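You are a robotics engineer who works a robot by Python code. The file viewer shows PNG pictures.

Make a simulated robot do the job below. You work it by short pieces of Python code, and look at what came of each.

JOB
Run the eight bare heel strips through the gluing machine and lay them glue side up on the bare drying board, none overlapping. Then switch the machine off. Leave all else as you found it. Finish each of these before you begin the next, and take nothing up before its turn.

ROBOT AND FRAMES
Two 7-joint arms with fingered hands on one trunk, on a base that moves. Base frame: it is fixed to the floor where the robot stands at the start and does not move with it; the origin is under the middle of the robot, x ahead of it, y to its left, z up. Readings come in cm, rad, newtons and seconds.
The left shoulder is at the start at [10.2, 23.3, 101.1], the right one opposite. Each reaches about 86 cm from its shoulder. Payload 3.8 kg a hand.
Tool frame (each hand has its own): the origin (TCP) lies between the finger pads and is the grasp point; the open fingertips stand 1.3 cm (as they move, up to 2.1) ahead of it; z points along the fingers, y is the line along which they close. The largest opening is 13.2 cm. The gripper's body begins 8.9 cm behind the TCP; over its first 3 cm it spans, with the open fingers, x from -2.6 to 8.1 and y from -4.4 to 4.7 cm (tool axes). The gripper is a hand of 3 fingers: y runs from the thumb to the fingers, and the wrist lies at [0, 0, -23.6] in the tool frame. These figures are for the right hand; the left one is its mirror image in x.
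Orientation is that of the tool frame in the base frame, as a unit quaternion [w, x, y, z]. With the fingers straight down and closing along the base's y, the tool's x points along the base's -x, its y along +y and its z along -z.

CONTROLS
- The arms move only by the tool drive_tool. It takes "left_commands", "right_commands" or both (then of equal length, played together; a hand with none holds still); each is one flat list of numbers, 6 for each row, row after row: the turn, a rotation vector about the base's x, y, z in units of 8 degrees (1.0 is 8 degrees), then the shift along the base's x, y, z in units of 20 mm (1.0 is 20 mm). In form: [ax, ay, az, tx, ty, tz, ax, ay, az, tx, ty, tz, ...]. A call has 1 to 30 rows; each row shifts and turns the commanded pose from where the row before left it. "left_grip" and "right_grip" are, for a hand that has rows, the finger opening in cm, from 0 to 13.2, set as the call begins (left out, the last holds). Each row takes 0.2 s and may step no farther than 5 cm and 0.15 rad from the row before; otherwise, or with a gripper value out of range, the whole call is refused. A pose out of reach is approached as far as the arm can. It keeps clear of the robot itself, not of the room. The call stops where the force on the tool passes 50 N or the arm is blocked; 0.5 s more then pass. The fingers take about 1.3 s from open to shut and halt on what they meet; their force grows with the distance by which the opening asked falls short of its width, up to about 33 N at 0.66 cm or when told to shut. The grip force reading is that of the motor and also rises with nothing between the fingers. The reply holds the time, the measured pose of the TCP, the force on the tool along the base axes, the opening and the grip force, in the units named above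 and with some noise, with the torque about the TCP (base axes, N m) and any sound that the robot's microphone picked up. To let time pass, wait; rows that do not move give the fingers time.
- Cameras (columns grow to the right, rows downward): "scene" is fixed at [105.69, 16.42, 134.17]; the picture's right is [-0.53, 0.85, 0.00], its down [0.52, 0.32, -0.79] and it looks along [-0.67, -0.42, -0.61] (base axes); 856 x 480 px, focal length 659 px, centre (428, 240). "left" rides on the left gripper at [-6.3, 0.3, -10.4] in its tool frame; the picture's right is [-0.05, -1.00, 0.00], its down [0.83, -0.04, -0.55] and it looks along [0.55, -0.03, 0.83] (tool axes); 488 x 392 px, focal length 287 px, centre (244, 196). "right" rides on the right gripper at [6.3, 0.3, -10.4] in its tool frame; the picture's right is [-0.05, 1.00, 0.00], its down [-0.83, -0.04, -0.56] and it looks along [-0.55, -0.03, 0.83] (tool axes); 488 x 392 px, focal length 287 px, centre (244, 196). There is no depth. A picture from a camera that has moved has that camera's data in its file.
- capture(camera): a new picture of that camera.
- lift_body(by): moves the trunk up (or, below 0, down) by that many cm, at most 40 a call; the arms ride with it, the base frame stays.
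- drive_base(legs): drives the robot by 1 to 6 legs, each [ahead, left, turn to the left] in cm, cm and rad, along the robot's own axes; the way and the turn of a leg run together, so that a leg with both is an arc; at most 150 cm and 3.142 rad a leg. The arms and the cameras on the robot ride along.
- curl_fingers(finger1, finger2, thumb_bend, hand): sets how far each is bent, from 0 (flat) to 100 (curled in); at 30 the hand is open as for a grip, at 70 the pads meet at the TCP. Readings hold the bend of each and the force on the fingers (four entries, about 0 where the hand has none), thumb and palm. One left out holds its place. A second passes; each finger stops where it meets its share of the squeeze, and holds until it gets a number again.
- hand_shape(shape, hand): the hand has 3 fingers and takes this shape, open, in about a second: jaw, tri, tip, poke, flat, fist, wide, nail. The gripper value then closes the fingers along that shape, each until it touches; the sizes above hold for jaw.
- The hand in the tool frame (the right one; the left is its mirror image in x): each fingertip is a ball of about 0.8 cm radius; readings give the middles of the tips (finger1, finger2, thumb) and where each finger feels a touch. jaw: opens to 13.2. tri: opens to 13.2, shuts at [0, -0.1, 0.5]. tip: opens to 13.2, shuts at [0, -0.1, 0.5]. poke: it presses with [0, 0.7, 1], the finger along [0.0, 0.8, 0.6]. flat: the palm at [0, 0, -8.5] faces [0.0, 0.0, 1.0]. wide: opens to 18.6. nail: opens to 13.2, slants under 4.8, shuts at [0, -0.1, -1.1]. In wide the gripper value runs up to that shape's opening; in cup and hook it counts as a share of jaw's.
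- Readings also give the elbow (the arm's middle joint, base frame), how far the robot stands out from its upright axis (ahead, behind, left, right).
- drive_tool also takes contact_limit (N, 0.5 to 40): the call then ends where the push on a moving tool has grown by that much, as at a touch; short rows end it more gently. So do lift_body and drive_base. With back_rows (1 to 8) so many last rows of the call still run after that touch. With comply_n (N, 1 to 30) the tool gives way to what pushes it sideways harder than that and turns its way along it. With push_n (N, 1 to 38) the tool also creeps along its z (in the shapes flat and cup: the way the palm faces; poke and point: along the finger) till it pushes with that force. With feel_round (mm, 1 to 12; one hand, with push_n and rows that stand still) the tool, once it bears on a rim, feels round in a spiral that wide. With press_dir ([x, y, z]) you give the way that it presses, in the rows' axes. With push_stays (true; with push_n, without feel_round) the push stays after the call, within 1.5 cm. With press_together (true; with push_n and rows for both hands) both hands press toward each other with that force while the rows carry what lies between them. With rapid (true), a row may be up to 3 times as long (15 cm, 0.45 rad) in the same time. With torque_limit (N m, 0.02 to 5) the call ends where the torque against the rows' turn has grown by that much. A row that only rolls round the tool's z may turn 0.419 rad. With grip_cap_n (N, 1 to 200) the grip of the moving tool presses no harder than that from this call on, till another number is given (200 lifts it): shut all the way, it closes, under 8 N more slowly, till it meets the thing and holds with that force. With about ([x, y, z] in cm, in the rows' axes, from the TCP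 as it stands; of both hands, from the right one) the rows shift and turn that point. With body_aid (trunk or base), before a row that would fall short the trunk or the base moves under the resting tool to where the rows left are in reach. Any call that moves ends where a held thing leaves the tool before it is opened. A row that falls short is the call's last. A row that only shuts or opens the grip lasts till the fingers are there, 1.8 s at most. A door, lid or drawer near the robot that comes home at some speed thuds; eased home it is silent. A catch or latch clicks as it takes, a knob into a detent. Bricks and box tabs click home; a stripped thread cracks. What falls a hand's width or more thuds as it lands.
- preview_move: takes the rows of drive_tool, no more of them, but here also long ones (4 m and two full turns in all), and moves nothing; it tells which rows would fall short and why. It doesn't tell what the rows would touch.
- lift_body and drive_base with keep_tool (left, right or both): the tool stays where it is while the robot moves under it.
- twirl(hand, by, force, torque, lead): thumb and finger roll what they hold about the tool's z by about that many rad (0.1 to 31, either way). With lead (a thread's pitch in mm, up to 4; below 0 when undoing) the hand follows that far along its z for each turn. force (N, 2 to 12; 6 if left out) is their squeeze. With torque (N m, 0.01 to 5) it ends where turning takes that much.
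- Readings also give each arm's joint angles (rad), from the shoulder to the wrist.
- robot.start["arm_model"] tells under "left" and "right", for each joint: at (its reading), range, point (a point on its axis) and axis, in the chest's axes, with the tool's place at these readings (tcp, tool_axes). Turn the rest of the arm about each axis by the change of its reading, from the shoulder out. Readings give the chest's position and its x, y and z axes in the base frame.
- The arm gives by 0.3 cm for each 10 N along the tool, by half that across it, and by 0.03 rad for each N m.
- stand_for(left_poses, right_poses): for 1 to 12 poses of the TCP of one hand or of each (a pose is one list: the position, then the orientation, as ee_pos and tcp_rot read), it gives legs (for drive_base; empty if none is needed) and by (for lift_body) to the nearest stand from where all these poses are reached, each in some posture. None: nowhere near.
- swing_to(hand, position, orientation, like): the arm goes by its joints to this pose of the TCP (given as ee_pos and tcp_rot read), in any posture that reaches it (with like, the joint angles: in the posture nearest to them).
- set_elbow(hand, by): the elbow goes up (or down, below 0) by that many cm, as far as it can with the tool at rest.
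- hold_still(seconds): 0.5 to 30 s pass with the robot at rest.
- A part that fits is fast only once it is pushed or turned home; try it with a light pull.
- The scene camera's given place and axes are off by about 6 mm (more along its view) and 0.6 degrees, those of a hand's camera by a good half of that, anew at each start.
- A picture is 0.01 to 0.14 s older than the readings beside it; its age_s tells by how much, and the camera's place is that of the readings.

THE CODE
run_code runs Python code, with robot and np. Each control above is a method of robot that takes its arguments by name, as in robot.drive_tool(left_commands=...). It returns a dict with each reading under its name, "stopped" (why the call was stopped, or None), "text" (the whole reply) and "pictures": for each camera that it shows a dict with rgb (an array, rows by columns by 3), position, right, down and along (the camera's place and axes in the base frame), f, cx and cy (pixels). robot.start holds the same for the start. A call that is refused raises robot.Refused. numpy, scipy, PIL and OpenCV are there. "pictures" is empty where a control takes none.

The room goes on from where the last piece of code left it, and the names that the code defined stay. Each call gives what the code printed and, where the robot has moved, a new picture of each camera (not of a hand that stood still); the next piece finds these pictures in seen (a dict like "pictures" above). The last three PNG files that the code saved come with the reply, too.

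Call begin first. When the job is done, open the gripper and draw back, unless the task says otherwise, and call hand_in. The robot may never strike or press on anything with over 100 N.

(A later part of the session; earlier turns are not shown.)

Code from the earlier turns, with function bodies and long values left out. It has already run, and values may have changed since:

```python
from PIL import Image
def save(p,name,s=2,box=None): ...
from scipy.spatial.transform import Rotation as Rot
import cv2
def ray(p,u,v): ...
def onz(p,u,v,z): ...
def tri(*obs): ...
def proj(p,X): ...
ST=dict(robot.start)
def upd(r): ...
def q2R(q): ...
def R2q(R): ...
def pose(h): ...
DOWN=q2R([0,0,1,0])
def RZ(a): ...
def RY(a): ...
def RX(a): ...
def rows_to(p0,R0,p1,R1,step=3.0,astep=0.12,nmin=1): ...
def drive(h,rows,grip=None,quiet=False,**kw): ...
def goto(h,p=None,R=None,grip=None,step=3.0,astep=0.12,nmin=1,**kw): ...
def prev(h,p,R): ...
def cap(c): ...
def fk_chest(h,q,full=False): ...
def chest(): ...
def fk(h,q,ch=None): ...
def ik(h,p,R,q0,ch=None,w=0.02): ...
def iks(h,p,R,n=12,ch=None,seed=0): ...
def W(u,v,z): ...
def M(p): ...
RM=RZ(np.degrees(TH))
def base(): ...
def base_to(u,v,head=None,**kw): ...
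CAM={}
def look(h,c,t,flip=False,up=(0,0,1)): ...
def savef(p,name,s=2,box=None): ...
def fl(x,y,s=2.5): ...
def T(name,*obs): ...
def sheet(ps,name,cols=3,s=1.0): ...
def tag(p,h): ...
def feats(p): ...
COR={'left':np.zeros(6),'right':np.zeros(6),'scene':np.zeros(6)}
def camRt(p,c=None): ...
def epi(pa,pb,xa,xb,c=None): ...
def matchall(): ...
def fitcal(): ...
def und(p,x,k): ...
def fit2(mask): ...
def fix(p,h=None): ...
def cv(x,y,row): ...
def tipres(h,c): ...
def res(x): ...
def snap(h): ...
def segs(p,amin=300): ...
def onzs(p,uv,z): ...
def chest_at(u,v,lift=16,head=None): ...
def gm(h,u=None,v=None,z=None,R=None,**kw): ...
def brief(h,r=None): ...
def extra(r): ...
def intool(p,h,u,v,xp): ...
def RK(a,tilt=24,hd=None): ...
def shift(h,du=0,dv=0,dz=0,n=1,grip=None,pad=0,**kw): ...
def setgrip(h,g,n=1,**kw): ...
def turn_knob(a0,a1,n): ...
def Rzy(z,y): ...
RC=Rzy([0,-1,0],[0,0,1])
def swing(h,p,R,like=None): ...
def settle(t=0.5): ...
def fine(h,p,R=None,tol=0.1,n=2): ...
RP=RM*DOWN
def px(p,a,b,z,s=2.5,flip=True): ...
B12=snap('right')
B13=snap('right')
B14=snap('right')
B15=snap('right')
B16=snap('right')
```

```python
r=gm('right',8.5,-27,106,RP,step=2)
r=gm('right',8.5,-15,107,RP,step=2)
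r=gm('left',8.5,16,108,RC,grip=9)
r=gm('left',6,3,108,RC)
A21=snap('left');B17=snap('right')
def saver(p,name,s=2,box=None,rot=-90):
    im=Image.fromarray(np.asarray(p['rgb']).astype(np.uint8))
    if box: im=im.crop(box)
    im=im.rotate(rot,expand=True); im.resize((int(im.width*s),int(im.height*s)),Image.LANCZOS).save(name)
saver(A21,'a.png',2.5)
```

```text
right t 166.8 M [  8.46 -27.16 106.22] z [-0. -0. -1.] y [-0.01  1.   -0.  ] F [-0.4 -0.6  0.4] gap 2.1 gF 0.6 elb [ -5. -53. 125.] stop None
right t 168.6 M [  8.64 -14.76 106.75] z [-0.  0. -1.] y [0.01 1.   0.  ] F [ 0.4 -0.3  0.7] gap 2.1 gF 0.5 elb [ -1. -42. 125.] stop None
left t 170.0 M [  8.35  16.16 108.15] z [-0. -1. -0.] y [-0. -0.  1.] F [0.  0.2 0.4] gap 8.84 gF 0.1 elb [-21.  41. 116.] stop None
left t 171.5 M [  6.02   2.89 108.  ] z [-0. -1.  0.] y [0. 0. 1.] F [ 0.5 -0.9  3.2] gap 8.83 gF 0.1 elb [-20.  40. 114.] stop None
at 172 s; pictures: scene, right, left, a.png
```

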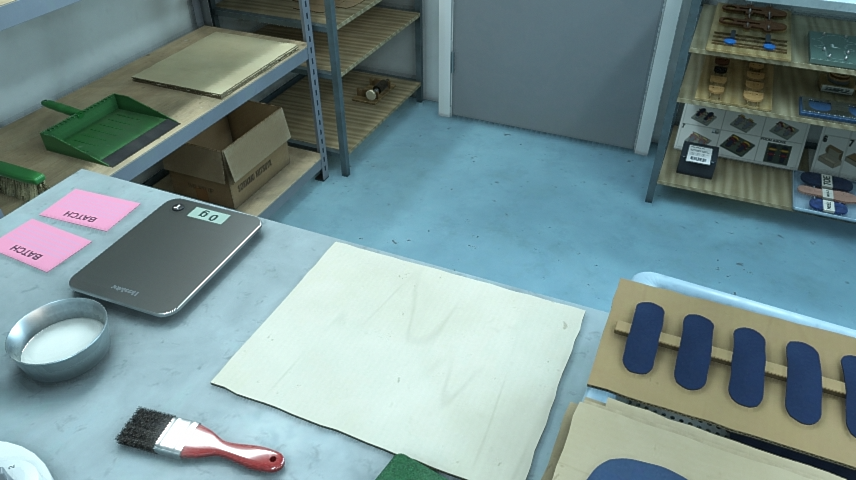

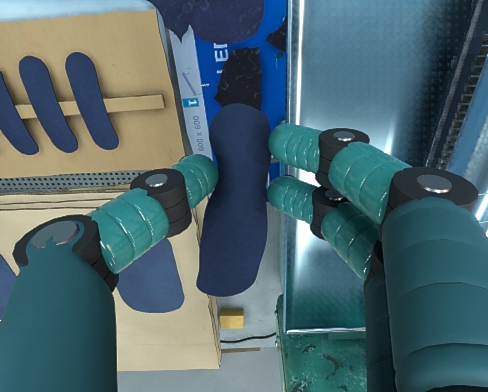

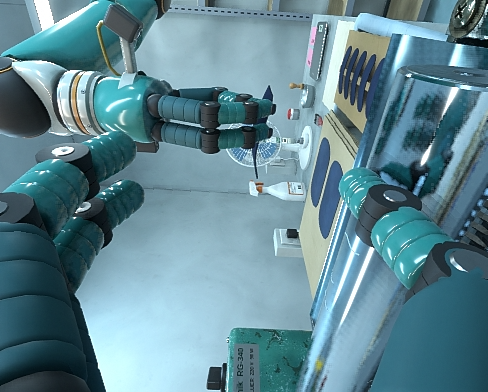

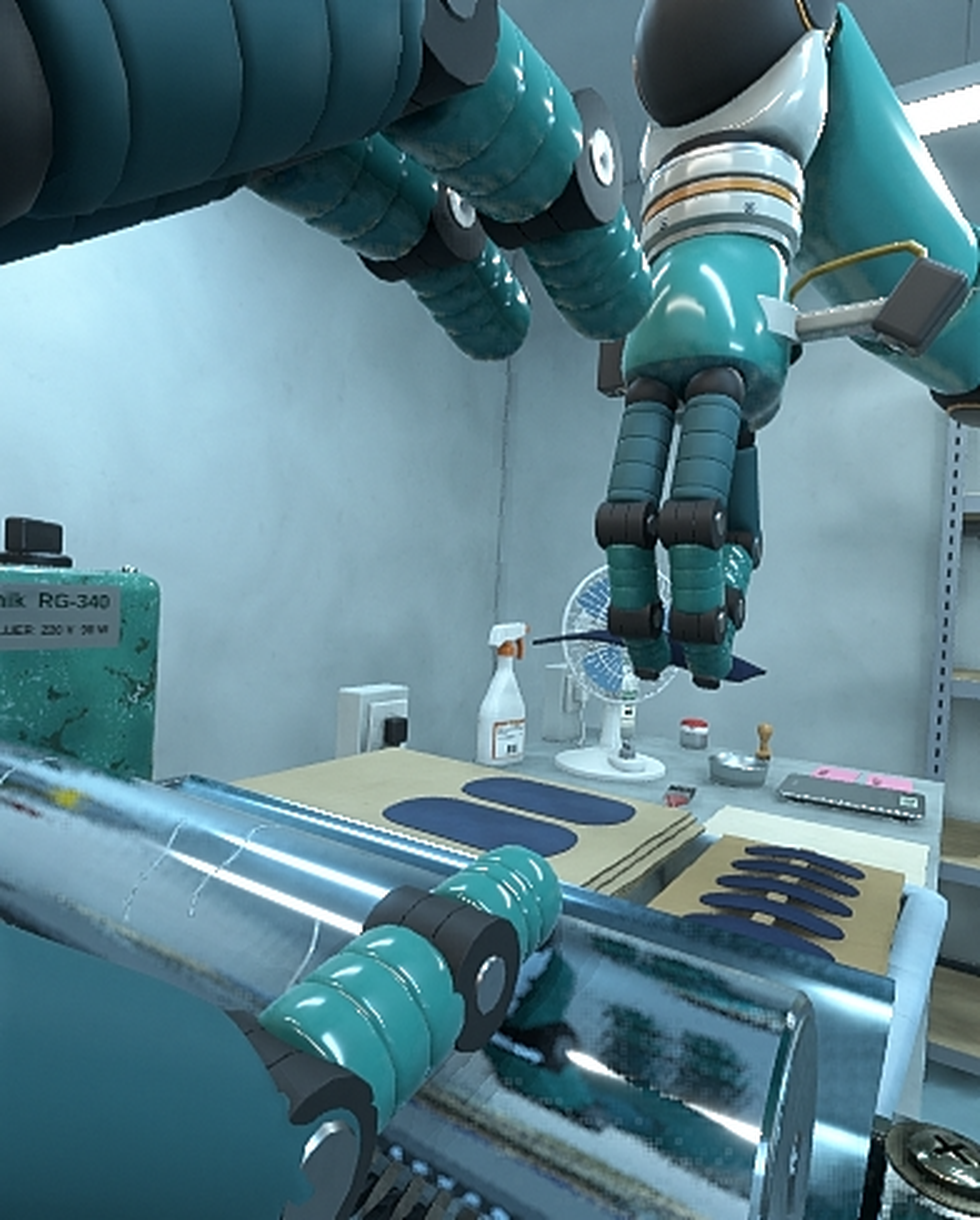

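```python
r=shift('left',dz=3,n=2)
r=gm('left',8.5,16,109,RC,grip=4)
def rv(x,y,s=2.5): return (y/s,392-x/s)
P,R=pose('right')
for n,a,b in [('lead',rv(534,641),(222,296)),('tail',rv(766,673),(239,103))]:
    X,e=tri((A21,*a),(B17,*b));print(n,M(X),R.inv().apply(X-P),e)
```

```text
left t 174.7 M [  6.15   2.96 110.84] z [-0. -1. -0.] y [ 0. -0.  1.] F [ 0.2 -0.   0.5] gap 9.2 gF 0.0 elb [-20.  41. 116.] stop None
left t 176.2 M [  8.59  16.03 109.09] z [ 0. -1.  0.] y [-0.  0.  1.] F [0.4 0.5 0.4] gap 3.84 gF 0.0 elb [-21.  41. 116.] stop None
lead [ 16.93 -16.55 105.88] [-8.35 -1.52  0.86] [0.03, 0.03]
tail [  5.91 -14.75 105.58] [2.68 0.22 1.19] [0.02, 0.02]
at 176 s; pictures: scene, left
```

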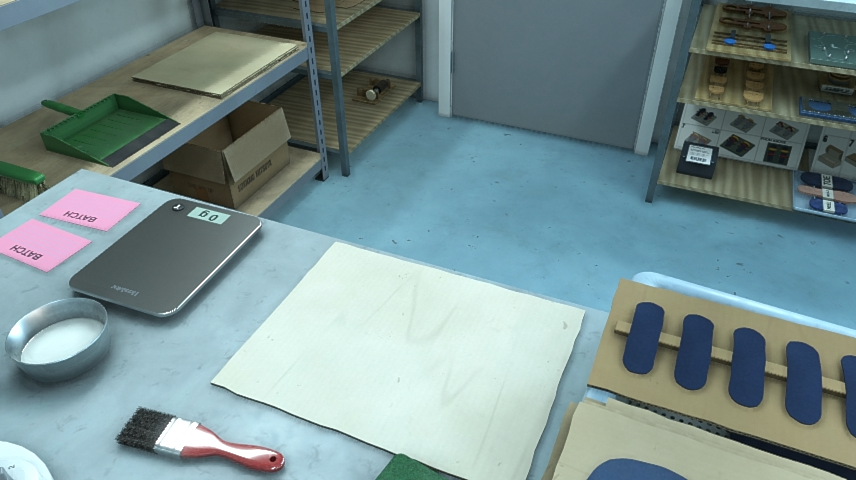

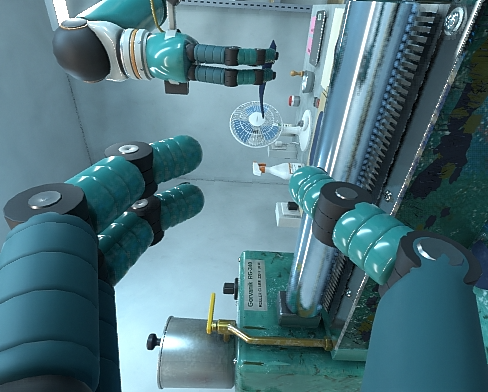

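```python
def stripmask(p):
    a=cv2.GaussianBlur(np.asarray(p['rgb']).astype(np.float32),(0,0),0.7)
    r,g,b=a[...,0],a[...,1],a[...,2]
    return ((b>1.25*g)&(b>1.3*r)&(g<1.65*r+3)&(b<150)&(b>35)).astype(np.uint8)
def tool_plane(p,h,uv,zt,PR=None):
    P,R=PR or pose(h);o=R.inv().apply(p['position']-P)
    d=np.array(p['along'])+np.outer((uv[:,0]-p['cx'])/p['f'],p['right'])+np.outer((uv[:,1]-p['cy'])/p['f'],p['down'])
    d=R.inv().apply(d);return o+d*((zt-o[2])/d[:,2])[:,None]
def held_line(p,show=None):
    m=cv2.morphologyEx(stripmask(p),cv2.MORPH_OPEN,np.ones((5,5),np.uint8))
    n,lab=cv2.connectedComponents(m);k=lab[195,243]
    ys,xs=np.nonzero(lab==k);X=tool_plane(p,'right',np.c_[xs+.5,ys+.5],0.6)
    out=[]
    for x0 in (2,0,-2,-3,-4,-5,-6,-7):
        s=X[np.abs(X[:,0]-x0)<0.1]
        if len(s): out.append((x0,(s[:,1].min()+s[:,1].max())/2,s[:,1].max()-s[:,1].min()))
    out=np.array(out);f=out[out[:,0]<=-3];c=np.polyfit(f[:,0],f[:,1],1)
    if show:
        im=np.asarray(p['rgb']).copy();im[lab==k]=im[lab==k]//2+np.array([100,0,0],np.uint8);Image.fromarray(im).save(show)
    print('held: ext',X[:,0].min().round(2),X[:,0].max().round(2),'centre',out[:,1],'w',out[:,2],'angle',np.degrees(np.arctan(c[0])).round(1),'y0',c[1].round(2))
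    return c,X[:,0].min()
c,xm=held_line(B16)
r=gm('left',8.5,14,98.4,RC)
fine('left',W(8.5,10.8,98.4),RC)
UF=8.5
RF=RM*RZ(90+np.degrees(np.arctan(c[0])))*DOWN
r=gm('right',8.5,-13,104,RF)
B18=snap('right');savef(B18,'a.png',2.5)
```

```text
Traceback (most recent call last):
  File "code54", line 23, in <module>
    c,xm=held_line(B16)
         ~~~~~~~~~^^^^^
  File "code54", line 18, in held_line
    out=np.array(out);f=out[out[:,0]<=-3];c=np.polyfit(f[:,0],f[:,1],1)
                            ~~~^^^^^
IndexError: too many indices for array: array is 1-dimensional, but 2 were indexed
at 176 s; pictures: none, as the robot has not moved
```

```python
def toolcam(h):
    t,R=CAM[h];c=COR[h];Rc=(R*Rot.from_rotvec(c[3:])).as_matrix()
    return dict(position=t+R.apply(c[:3]),right=Rc[:,0],down=Rc[:,1],along=Rc[:,2],f=287.3,cx=244,cy=196)
def tool_plane(p,h,uv,zt):
    p=toolcam(h);o=p['position']
    d=np.array(p['along'])+np.outer((uv[:,0]-p['cx'])/p['f'],p['right'])+np.outer((uv[:,1]-p['cy'])/p['f'],p['down'])
    return o+d*((zt-o[2])/d[:,2])[:,None]
held_line(B16,'a.png');held_line(B17,'b.png')
```

```text
held: ext -7.96 2.87 centre [ 0.03  0.1  -0.39 -0.52 -0.69 -0.85 -1.09 -1.32] w [2.21 2.04 2.71 3.02 3.14 3.11 3.01 3.08] angle 11.3 y0 0.11
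held: ext -7.96 4.61 centre [ 0.01  0.1  -0.37 -0.47 -0.67 -0.85 -1.06 -1.31] w [2.24 1.96 2.75 3.02 3.19 3.11 3.06 3.06] angle 11.7 y0 0.17
at 176 s; pictures: a.png, b.png
```

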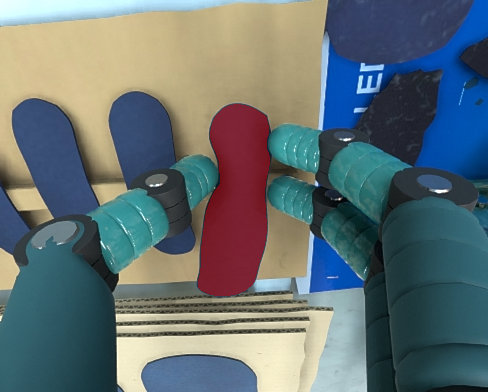

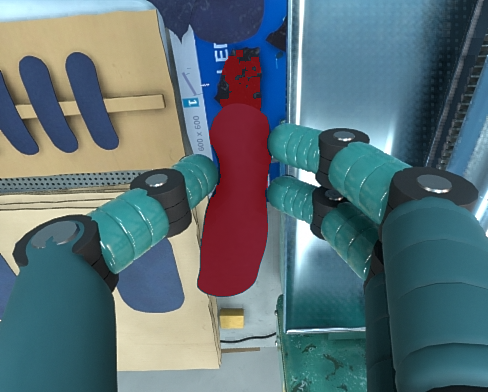

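```python
c,xm=held_line(B16)
r=gm('left',8.5,14,98.4,RC,grip=4)
fine('left',W(8.5,10.8,98.4),RC)
UF=8.5
RF=RM*RZ(90+np.degrees(np.arctan(c[0])))*DOWN
r=gm('right',8.5,-13,104,RF)
r=gm('right',8.5,-11.5,100,RF,step=1.5)
B18=snap('right');savef(B18,'a.png',2.5)
A22=snap('left');saver(A22,'b.png',2.5)
```

```text
held: ext -7.96 2.87 centre [ 0.03  0.1  -0.39 -0.52 -0.69 -0.85 -1.09 -1.32] w [2.21 2.04 2.71 3.02 3.14 3.11 3.01 3.08] angle 11.3 y0 0.11
left t 179.5 M [ 8.58 14.   98.46] z [ 0.01 -1.    0.  ] y [-0.  0.  1.] F [-0.7 -0.1 -0.5] gap 4.12 gF 0.1 elb [-19.  40. 110.] stop None
left t 182.7 M [ 8.49 10.89 98.39] z [ 0. -1. -0.] y [ 0. -0.  1.] F [ 0.5 -0.4 -0.9] gap 4.12 gF 0.0 elb [-19.  40. 110.] stop None
right t 186.2 M [  8.44 -12.94 104.01] z [ 0.  0. -1.] y [-0.98 -0.2  -0.  ] F [-0.6  0.3 -0.3] gap 2.1 gF 0.7 elb [ -1. -41. 123.] stop None
right t 187.2 M [  8.42 -11.42  99.93] z [ 0.  0. -1.] y [-0.98 -0.19 -0.  ] F [-0.5 -0.3 -0.8] gap 2.1 gF 0.4 elb [ -1. -40. 120.] stop None
at 188 s; pictures: scene, right, left, a.png, b.png
```

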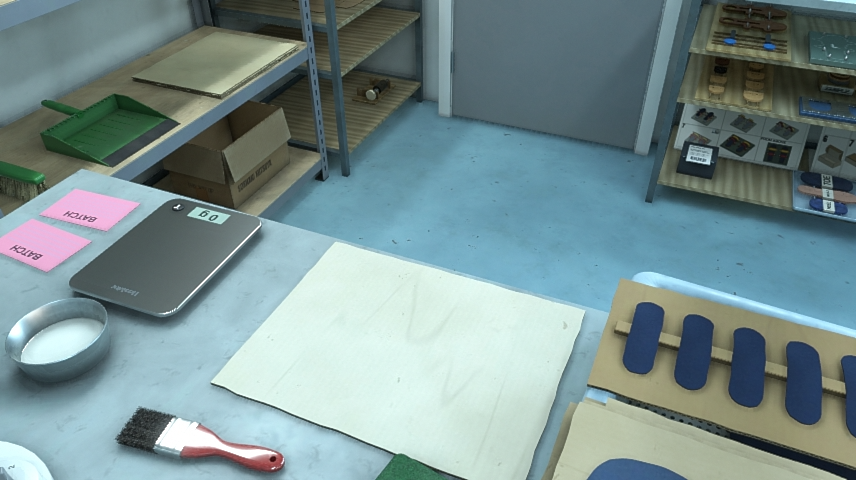

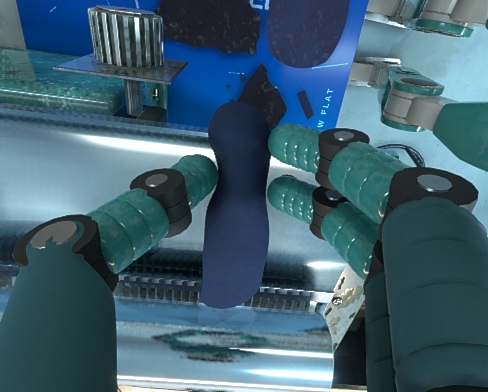

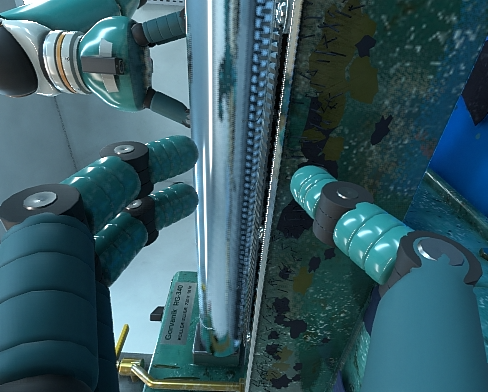

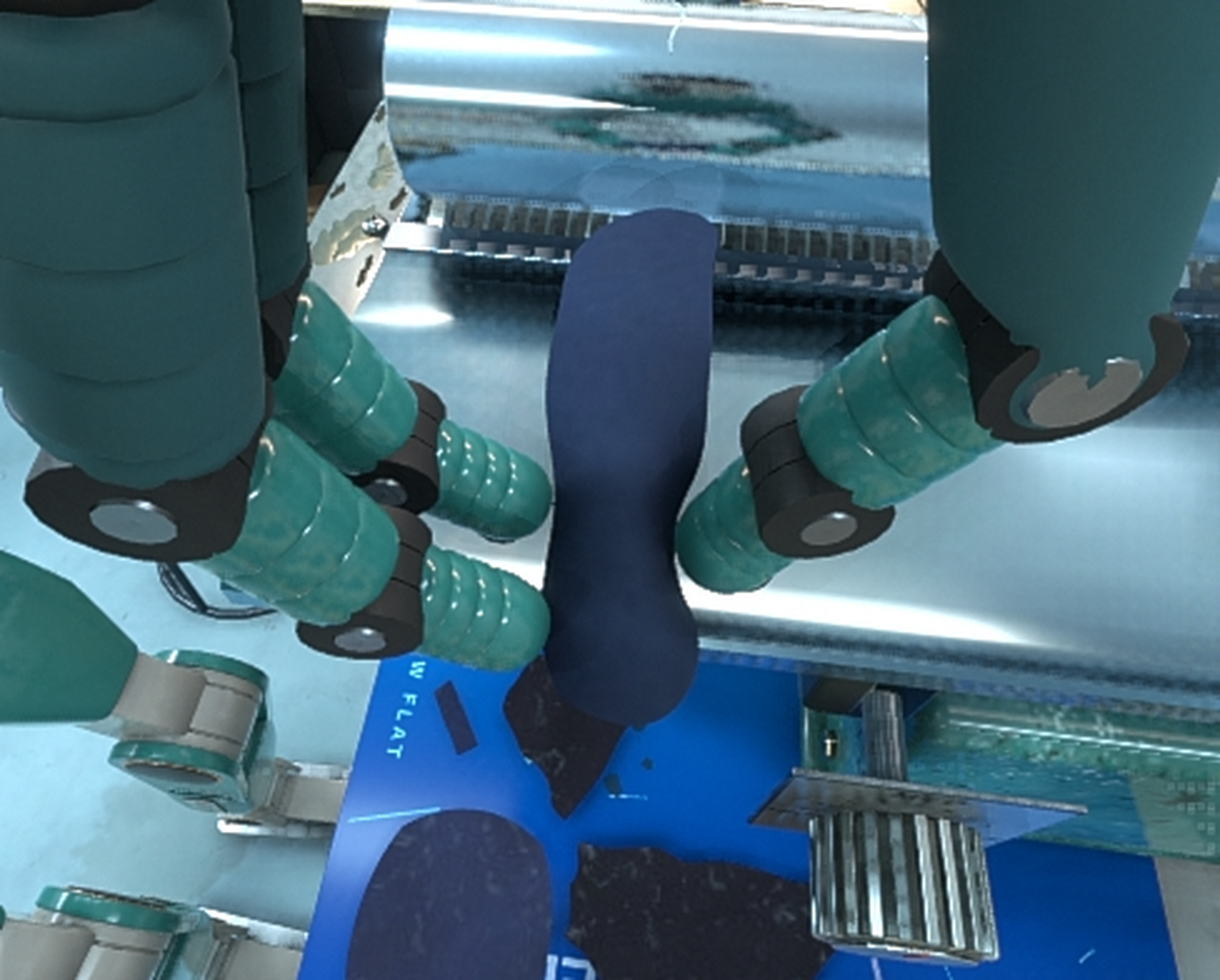

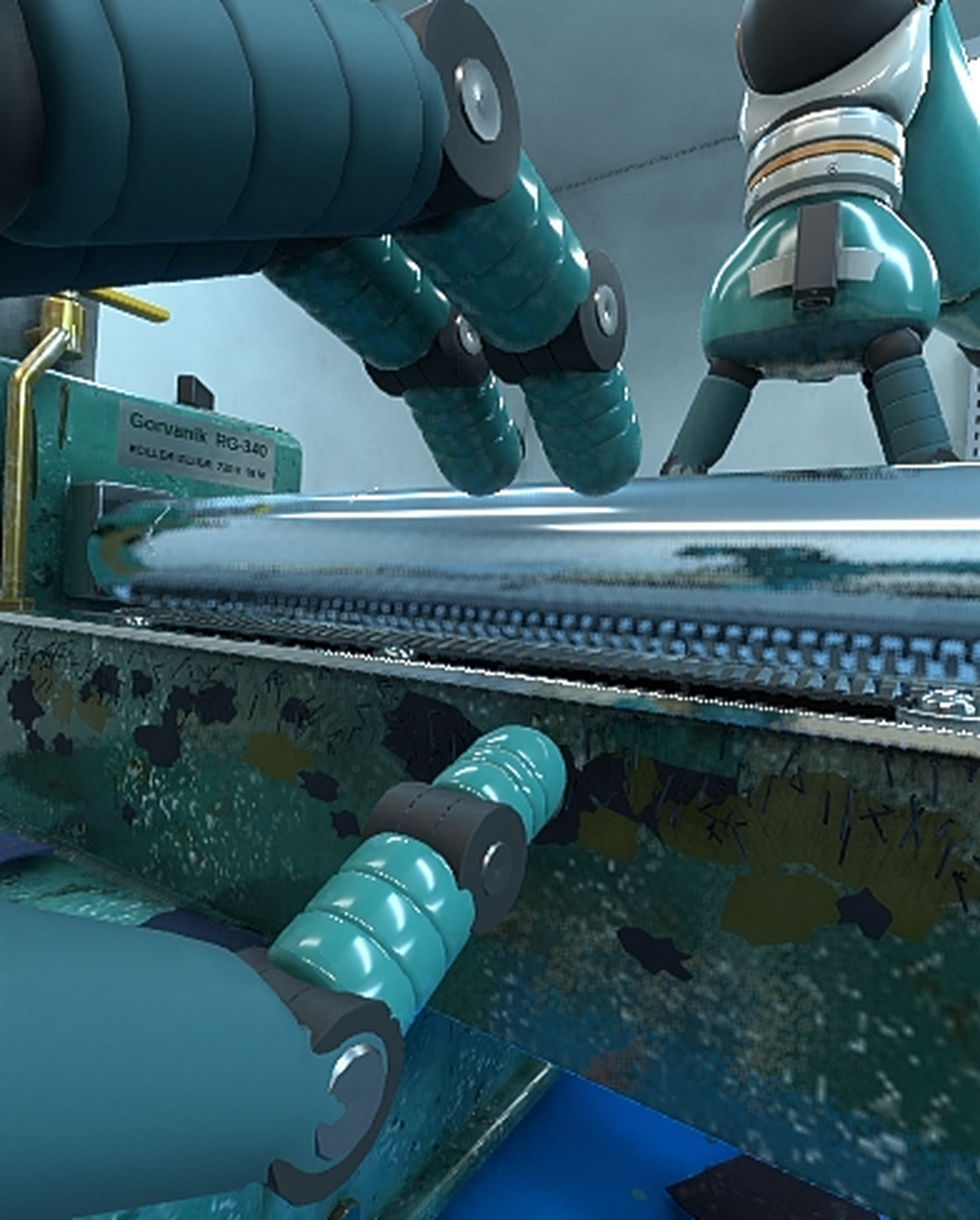

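```python
def tool_ray_x(h,u,v,xp):
    p=toolcam(h);o,d=ray(p,u,v);return o+d*(xp-o[0])/d[0]
print(tool_ray_x('right',222,296,-8.35),tool_ray_x('right',*fl(665,208),-8.35),tool_ray_x('right',*fl(665,208),-8.25))
held_line(B18)
settle(1.0)
B19=snap('right');held_line(B19)
savef(B19,'a.png',5,(170,80,320,330))
```

```text
[-8.35 -1.69  0.88] [-8.35 -1.63  0.02] [-8.25 -1.61 -0.05]
held: ext -9.17 4.05 centre [ 0.18  0.08 -0.35 -0.4  -0.52 -0.69 -0.85 -0.99] w [2.58 1.75 2.71 2.97 3.19 3.4  3.28 3.29] angle 8.6 y0 0.07
held: ext -10.4 4.05 centre [ 0.16 -0.03 -0.35 -0.42 -0.52 -0.72 -0.85 -1.15] w [2.54 1.54 2.71 3.02 3.19 3.47 3.28 3.63] angle 10.2 y0 0.16
at 191 s; pictures: scene, a.png
```

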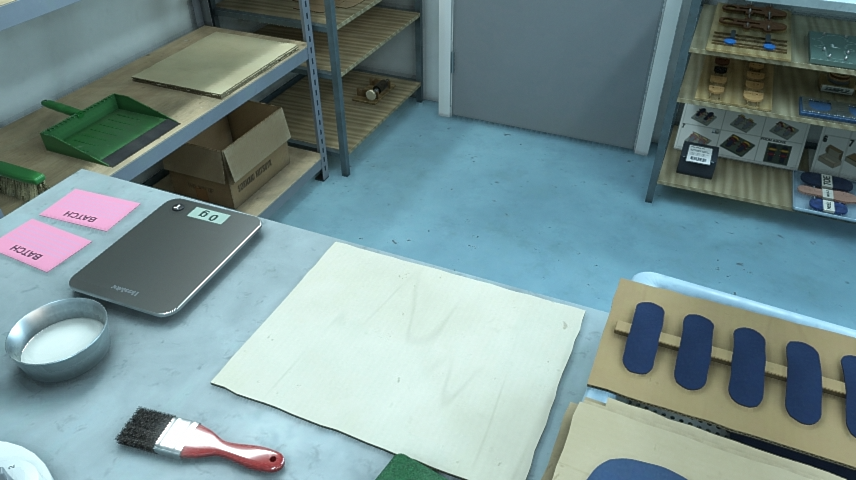

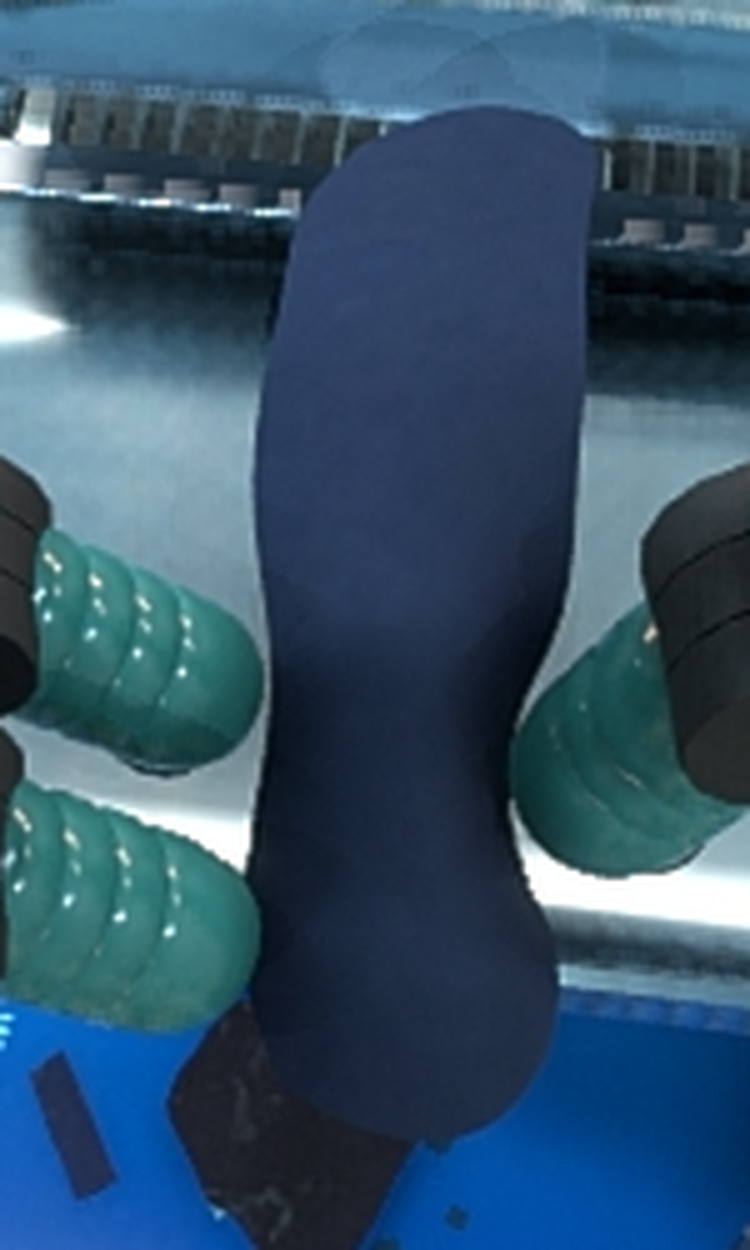

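```python
RF=RM*RX(-7)*RZ(100.5)*DOWN
r=gm('right',8.5,-10.0,99.3,RF,step=1)
r=shift('right',dz=-1.6,n=12,contact_limit=2.0)
settle();brief('right');print(ST['right_finger forces'])
B20=snap('right');savef(B20,'a.png',3,(120,60,400,392))
```

```text
right t 194.2 M [  8.47 -10.09  99.34] z [-0.   -0.12 -0.99] y [-0.98 -0.18  0.02] F [-0.2  0.5 -0.2] gap 2.1 gF 0.1 elb [ -0. -36. 120.] stop None
   >> stopped in row 9 (right hand): the force on the tool changed by as much as was asked; the commanded pose now lies on the row's line, as far along as the tool got
right t 196.5 M [  8.61 -10.03  98.6 ] z [ 0.   -0.12 -0.99] y [-0.98 -0.19  0.02] F [ 0.4 -0.3  0.2] gap 2.1 gF 0.7 elb [ -0. -36. 120.] stop stopped in row 9 (right hand): the force on the tool changed by as much as was asked; the commanded pose now lies on the row's line, as far along as the tool got
right t 197.1 M [  8.62 -10.04  98.6 ] z [ 0.   -0.12 -0.99] y [-0.98 -0.18  0.02] F [ 0.6 -0.2  0.8] gap 2.1 gF 1.3 elb [ -0. -36. 120.] stop None
[0.0, 0.4, 0.0, 0.1, 0.0, 0.1]
at 197 s; pictures: scene, right, a.png
```

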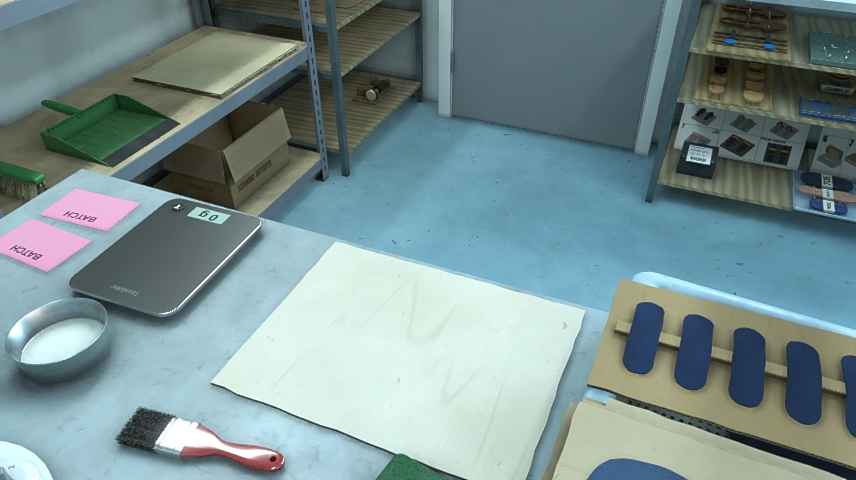

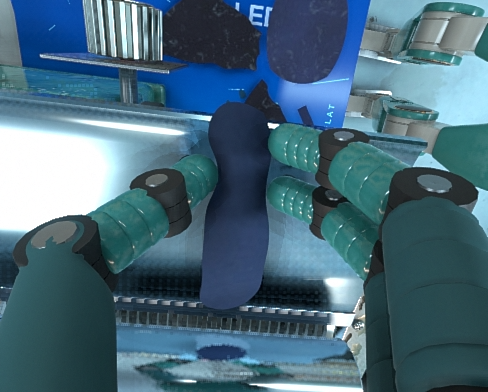

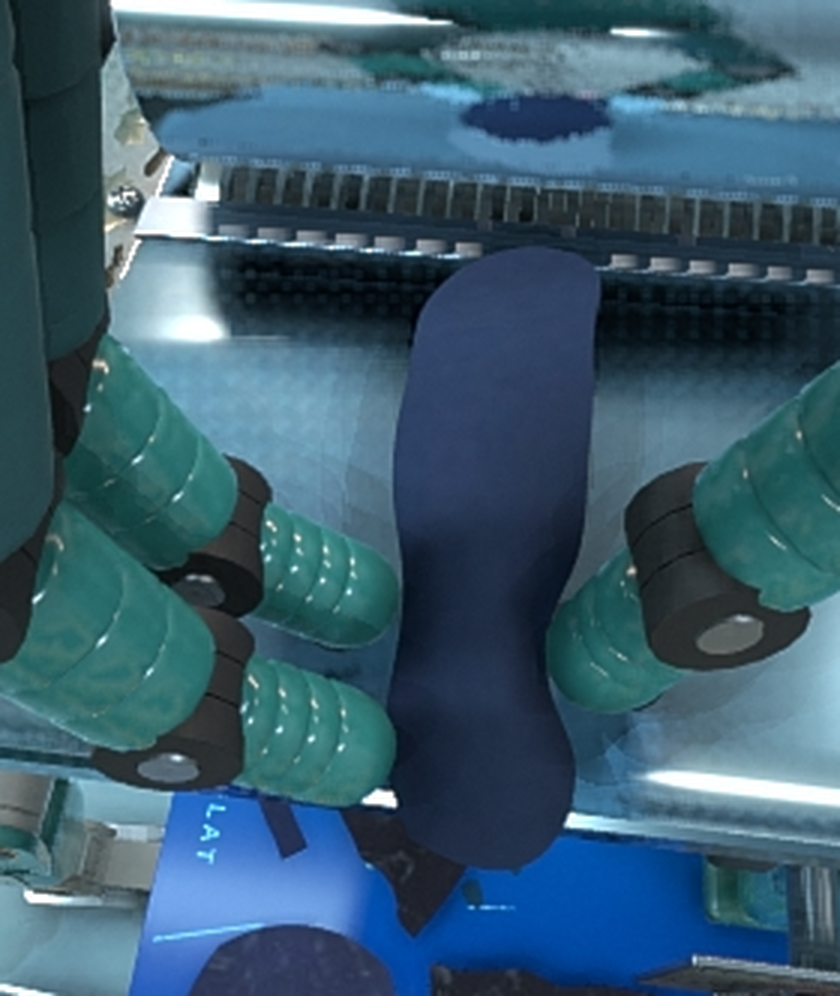

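```python
r=shift('left',dz=0.2)
r=shift('right',dz=0.12,du=-0.1)
r=shift('right',dv=3.5,n=4)
SER=[snap('left') for i in range(12)]
B21=snap('right')
ims=[np.rot90(np.asarray(p['rgb'])[40:330,150:400],-1) for p in SER]
Image.fromarray(np.vstack([np.hstack(ims[i:i+4]) for i in (0,4,8)])).resize((1624,1050),Image.LANCZOS).save('a.png')
```

```text
left t 199.7 M [ 8.52 10.88 98.7 ] z [ 0. -1. -0.] y [ 0. -0.  1.] F [ 0.7  0.2 -0.1] gap 4.12 gF 0.1 elb [-19.  40. 110.] stop None
right t 200.3 M [  8.45 -10.2   98.64] z [ 0.   -0.12 -0.99] y [-0.98 -0.18  0.02] F [ 0.1  0.6 -0.1] gap 2.1 gF 1.3 elb [ -0. -36. 120.] stop None
right t 201.6 M [ 8.36 -6.67 98.64] z [ 0.   -0.12 -0.99] y [-0.98 -0.18  0.02] F [ 0.4 -0.4 -0.7] gap 2.1 gF 0.1 elb [ -0. -32. 120.] stop None
at 203 s; pictures: scene, right, a.png
```

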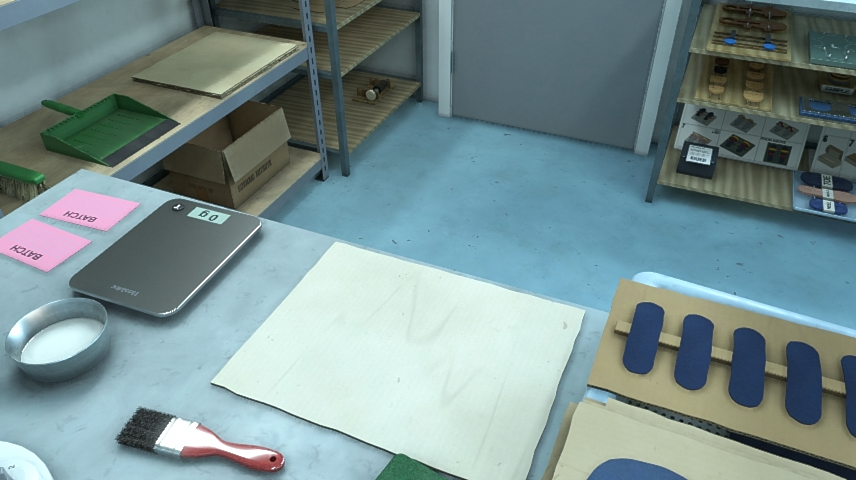

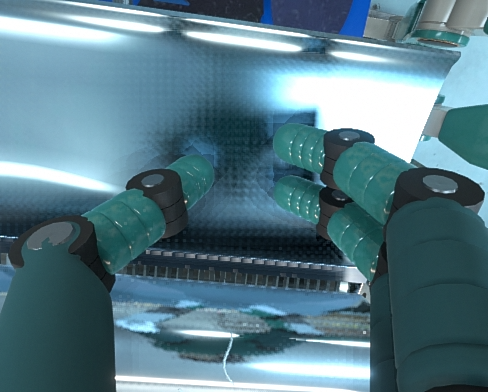

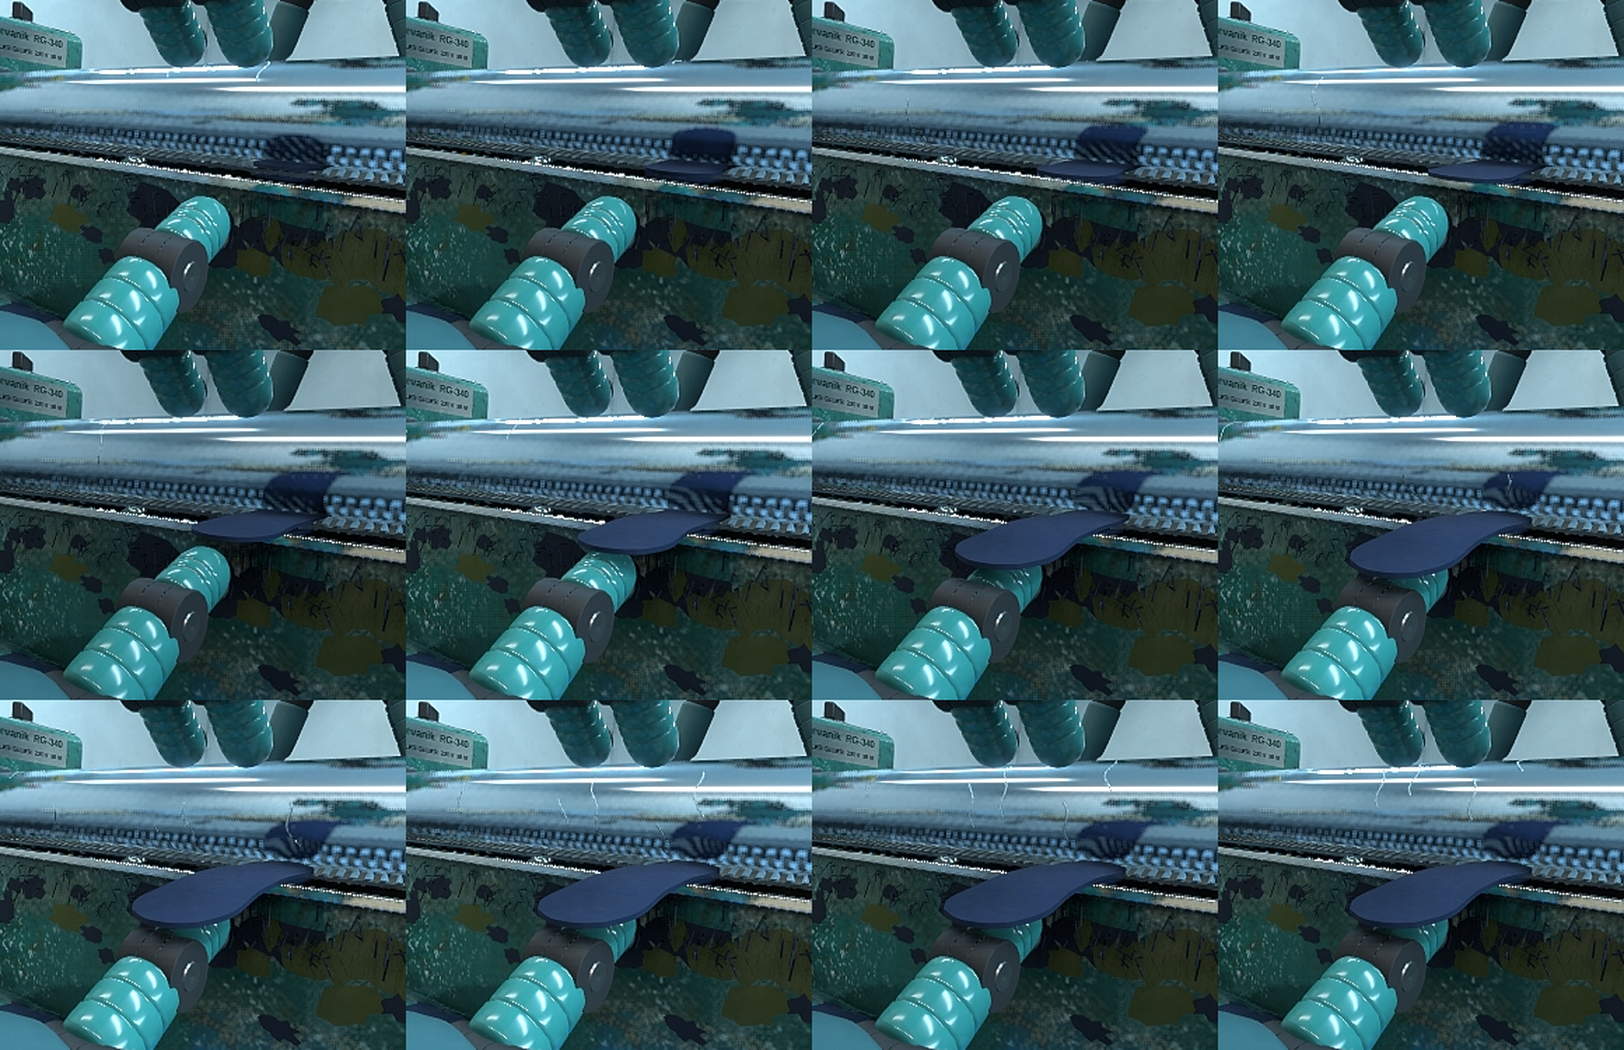

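```python
r=gm('right',8.5,-8,108,RM*RX(-10)*RZ(90)*DOWN,grip=8)
RV=RM*RX(-20)*RZ(90)*DOWN
r=gm('right',8.5,3,111,RV)
B22=snap('right');savef(B22,'a.png',4,(100,60,400,340))
A23=snap('left');saver(A23,'b.png',5,(200,60,400,300))
print(ST['right_joint angles'])
```

```text
right t 206.4 M [  8.6   -7.89 108.04] z [-0.   -0.18 -0.98] y [-1.    0.01 -0.  ] F [-0.2 -0.3  0.6] gap 7.91 gF 0.0 elb [ -2. -32. 128.] stop None
   >> right hand out of reach, approached as far as the arm can: row 4 (row 4: joint 6 at its end (1 is at the shoulder); short by 1.9 cm and 0.035 rad)
right t 208.1 M [  8.39   1.33 110.54] z [-0.   -0.32 -0.95] y [-1.  0.  0.] F [ 0.2 -0.2  0.1] gap 7.91 gF 0.0 elb [-11. -13. 126.] stop None
[2.334, -0.201, -1.539, 0.213, 1.895, -2.002, -2.278]
at 209 s; pictures: scene, right, a.png, b.png
```

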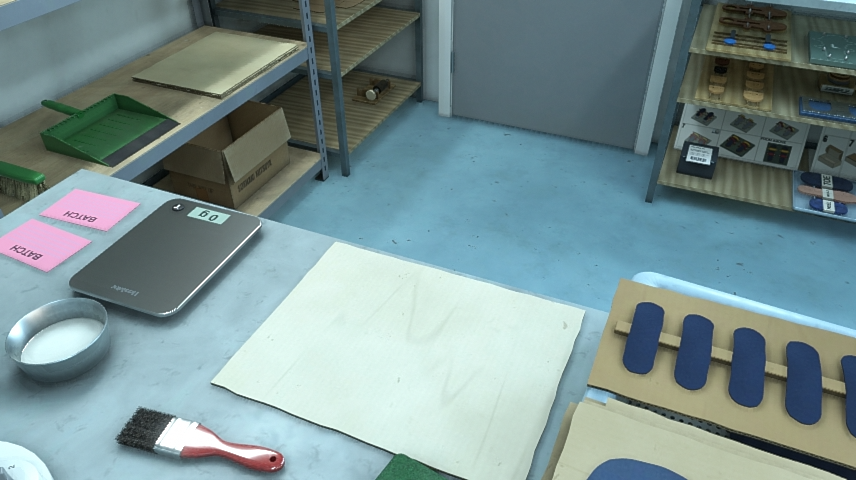

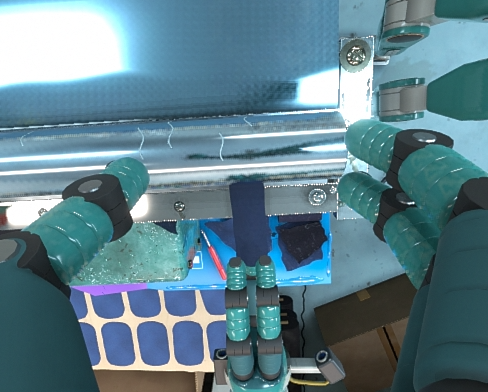

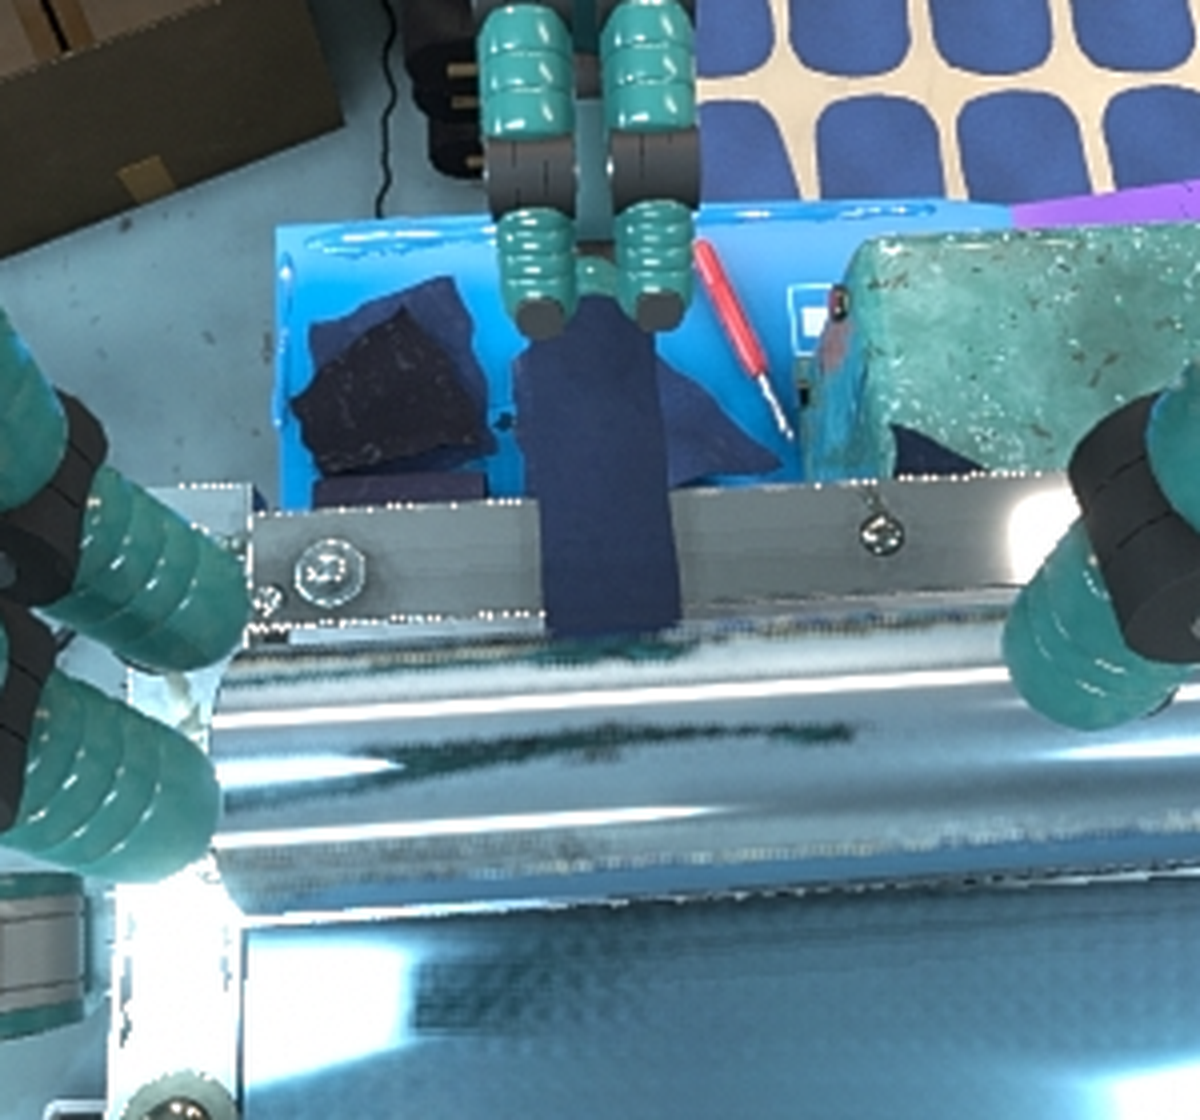

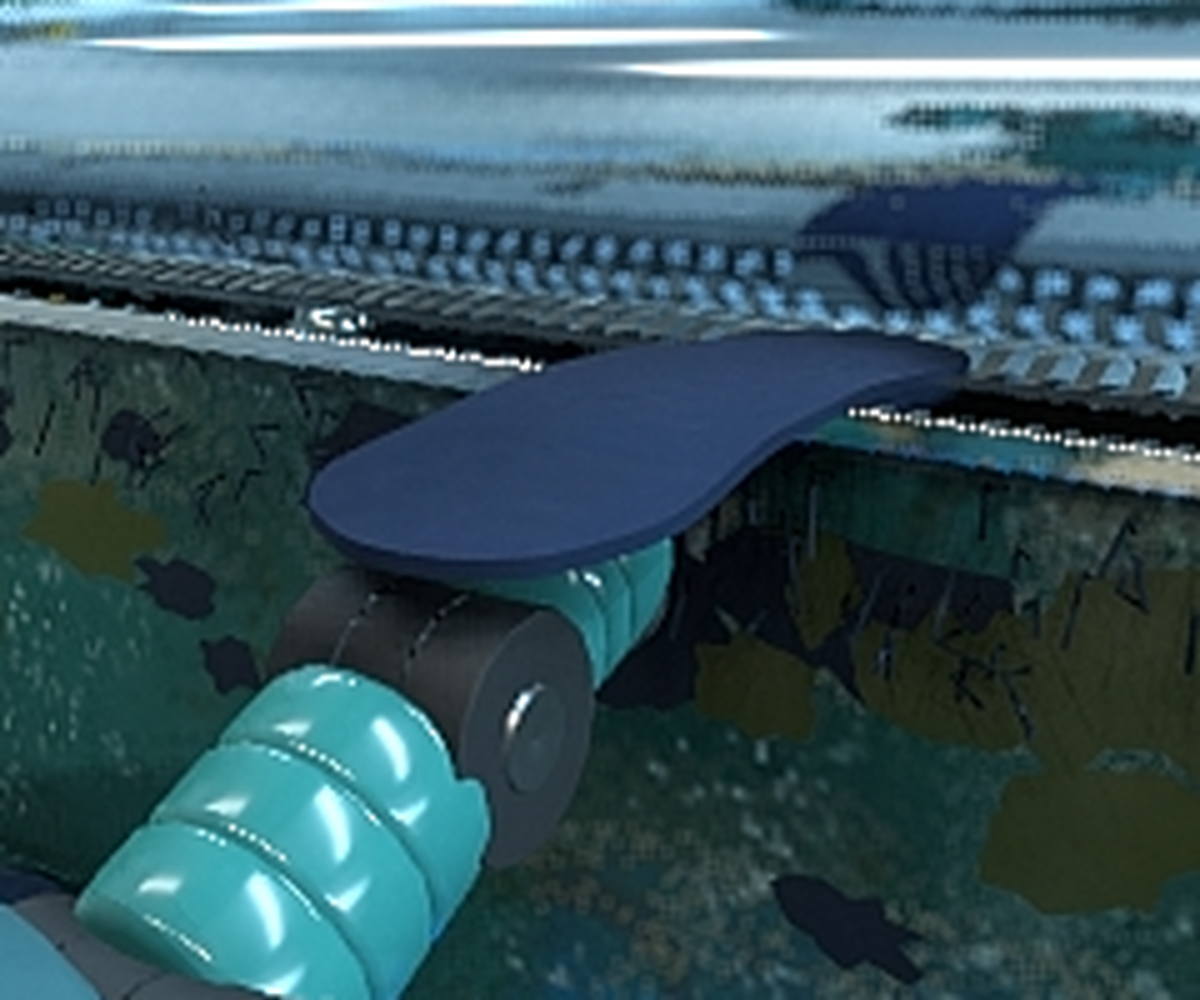

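```python
r=gm('right',4,-22,112,RM*RZ(60)*DOWN)
TS=[]
for shp in ('jaw','tip','tri'):
    r=upd(robot.hand_shape(shape=shp,hand='right'))
    r=drive('right',[[0]*6]*2,grip=4,grip_cap_n=200,quiet=True);print(shp,'4',ST['right_fingertips'],ST['right_finger_gap'])
    TS.append(snap('right'))
    r=drive('right',[[0]*6]*4,grip=0,grip_cap_n=10,quiet=True);settle();print(shp,'0',ST['right_fingertips'],ST['right_finger_gap'],ST['right_finger forces'],ST['right_grip_force'],ST['right_bend'])
    TS.append(snap('right'))
r=upd(robot.hand_shape(shape='jaw',hand='right'))
sheet([TS[i] for i in (0,2,4,1,3,5)],'a.png')
```

```text
right t 213.3 M [  3.92 -21.95 111.88] z [ 0.01 -0.   -1.  ] y [-0.87  0.5  -0.01] F [-1.   0.5  0.1] gap 7.91 gF 0.1 elb [ -8. -49. 135.] stop None
jaw 4 [[1.24, 2.62, 0.48], [-1.2, 2.81, 0.51], [0.02, -2.9, 0.4]] 3.9
jaw 0 [[1.16, 0.27, 0.42], [-1.18, 0.25, 0.4], [-0.01, -0.38, 0.18]] 0.02 [0.0, 0.0, 0.0, 0.1, 0.0, 0.0] 9.7 [72.0, 72.0, 71.0]
tip 4 [[1.15, 2.78, 0.53], [-1.19, 2.66, 0.44], [0.03, -2.89, 0.44]] 3.77
tip 0 [[1.1, 0.4, 0.38], [-1.18, 0.41, 0.49], [0.01, -0.21, 0.3]] 0.02 [0.0, 0.0, 0.0, 0.1, 0.0, 0.0] 9.8 [72.0, 72.0, 70.0]
tri 4 [[1.17, 2.71, 0.52], [-1.18, 2.69, 0.53], [0.02, -2.77, 0.41]] 3.99
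tri 0 [[1.21, 0.48, 0.39], [-1.19, 0.48, 0.39], [0.08, -0.24, 0.32]] 0.0 [0.0, 0.0, 0.0, 0.1, 0.1, 0.0] 10.2 [71.0, 71.0, 70.0]
at 234 s; pictures: scene, right, a.png
```

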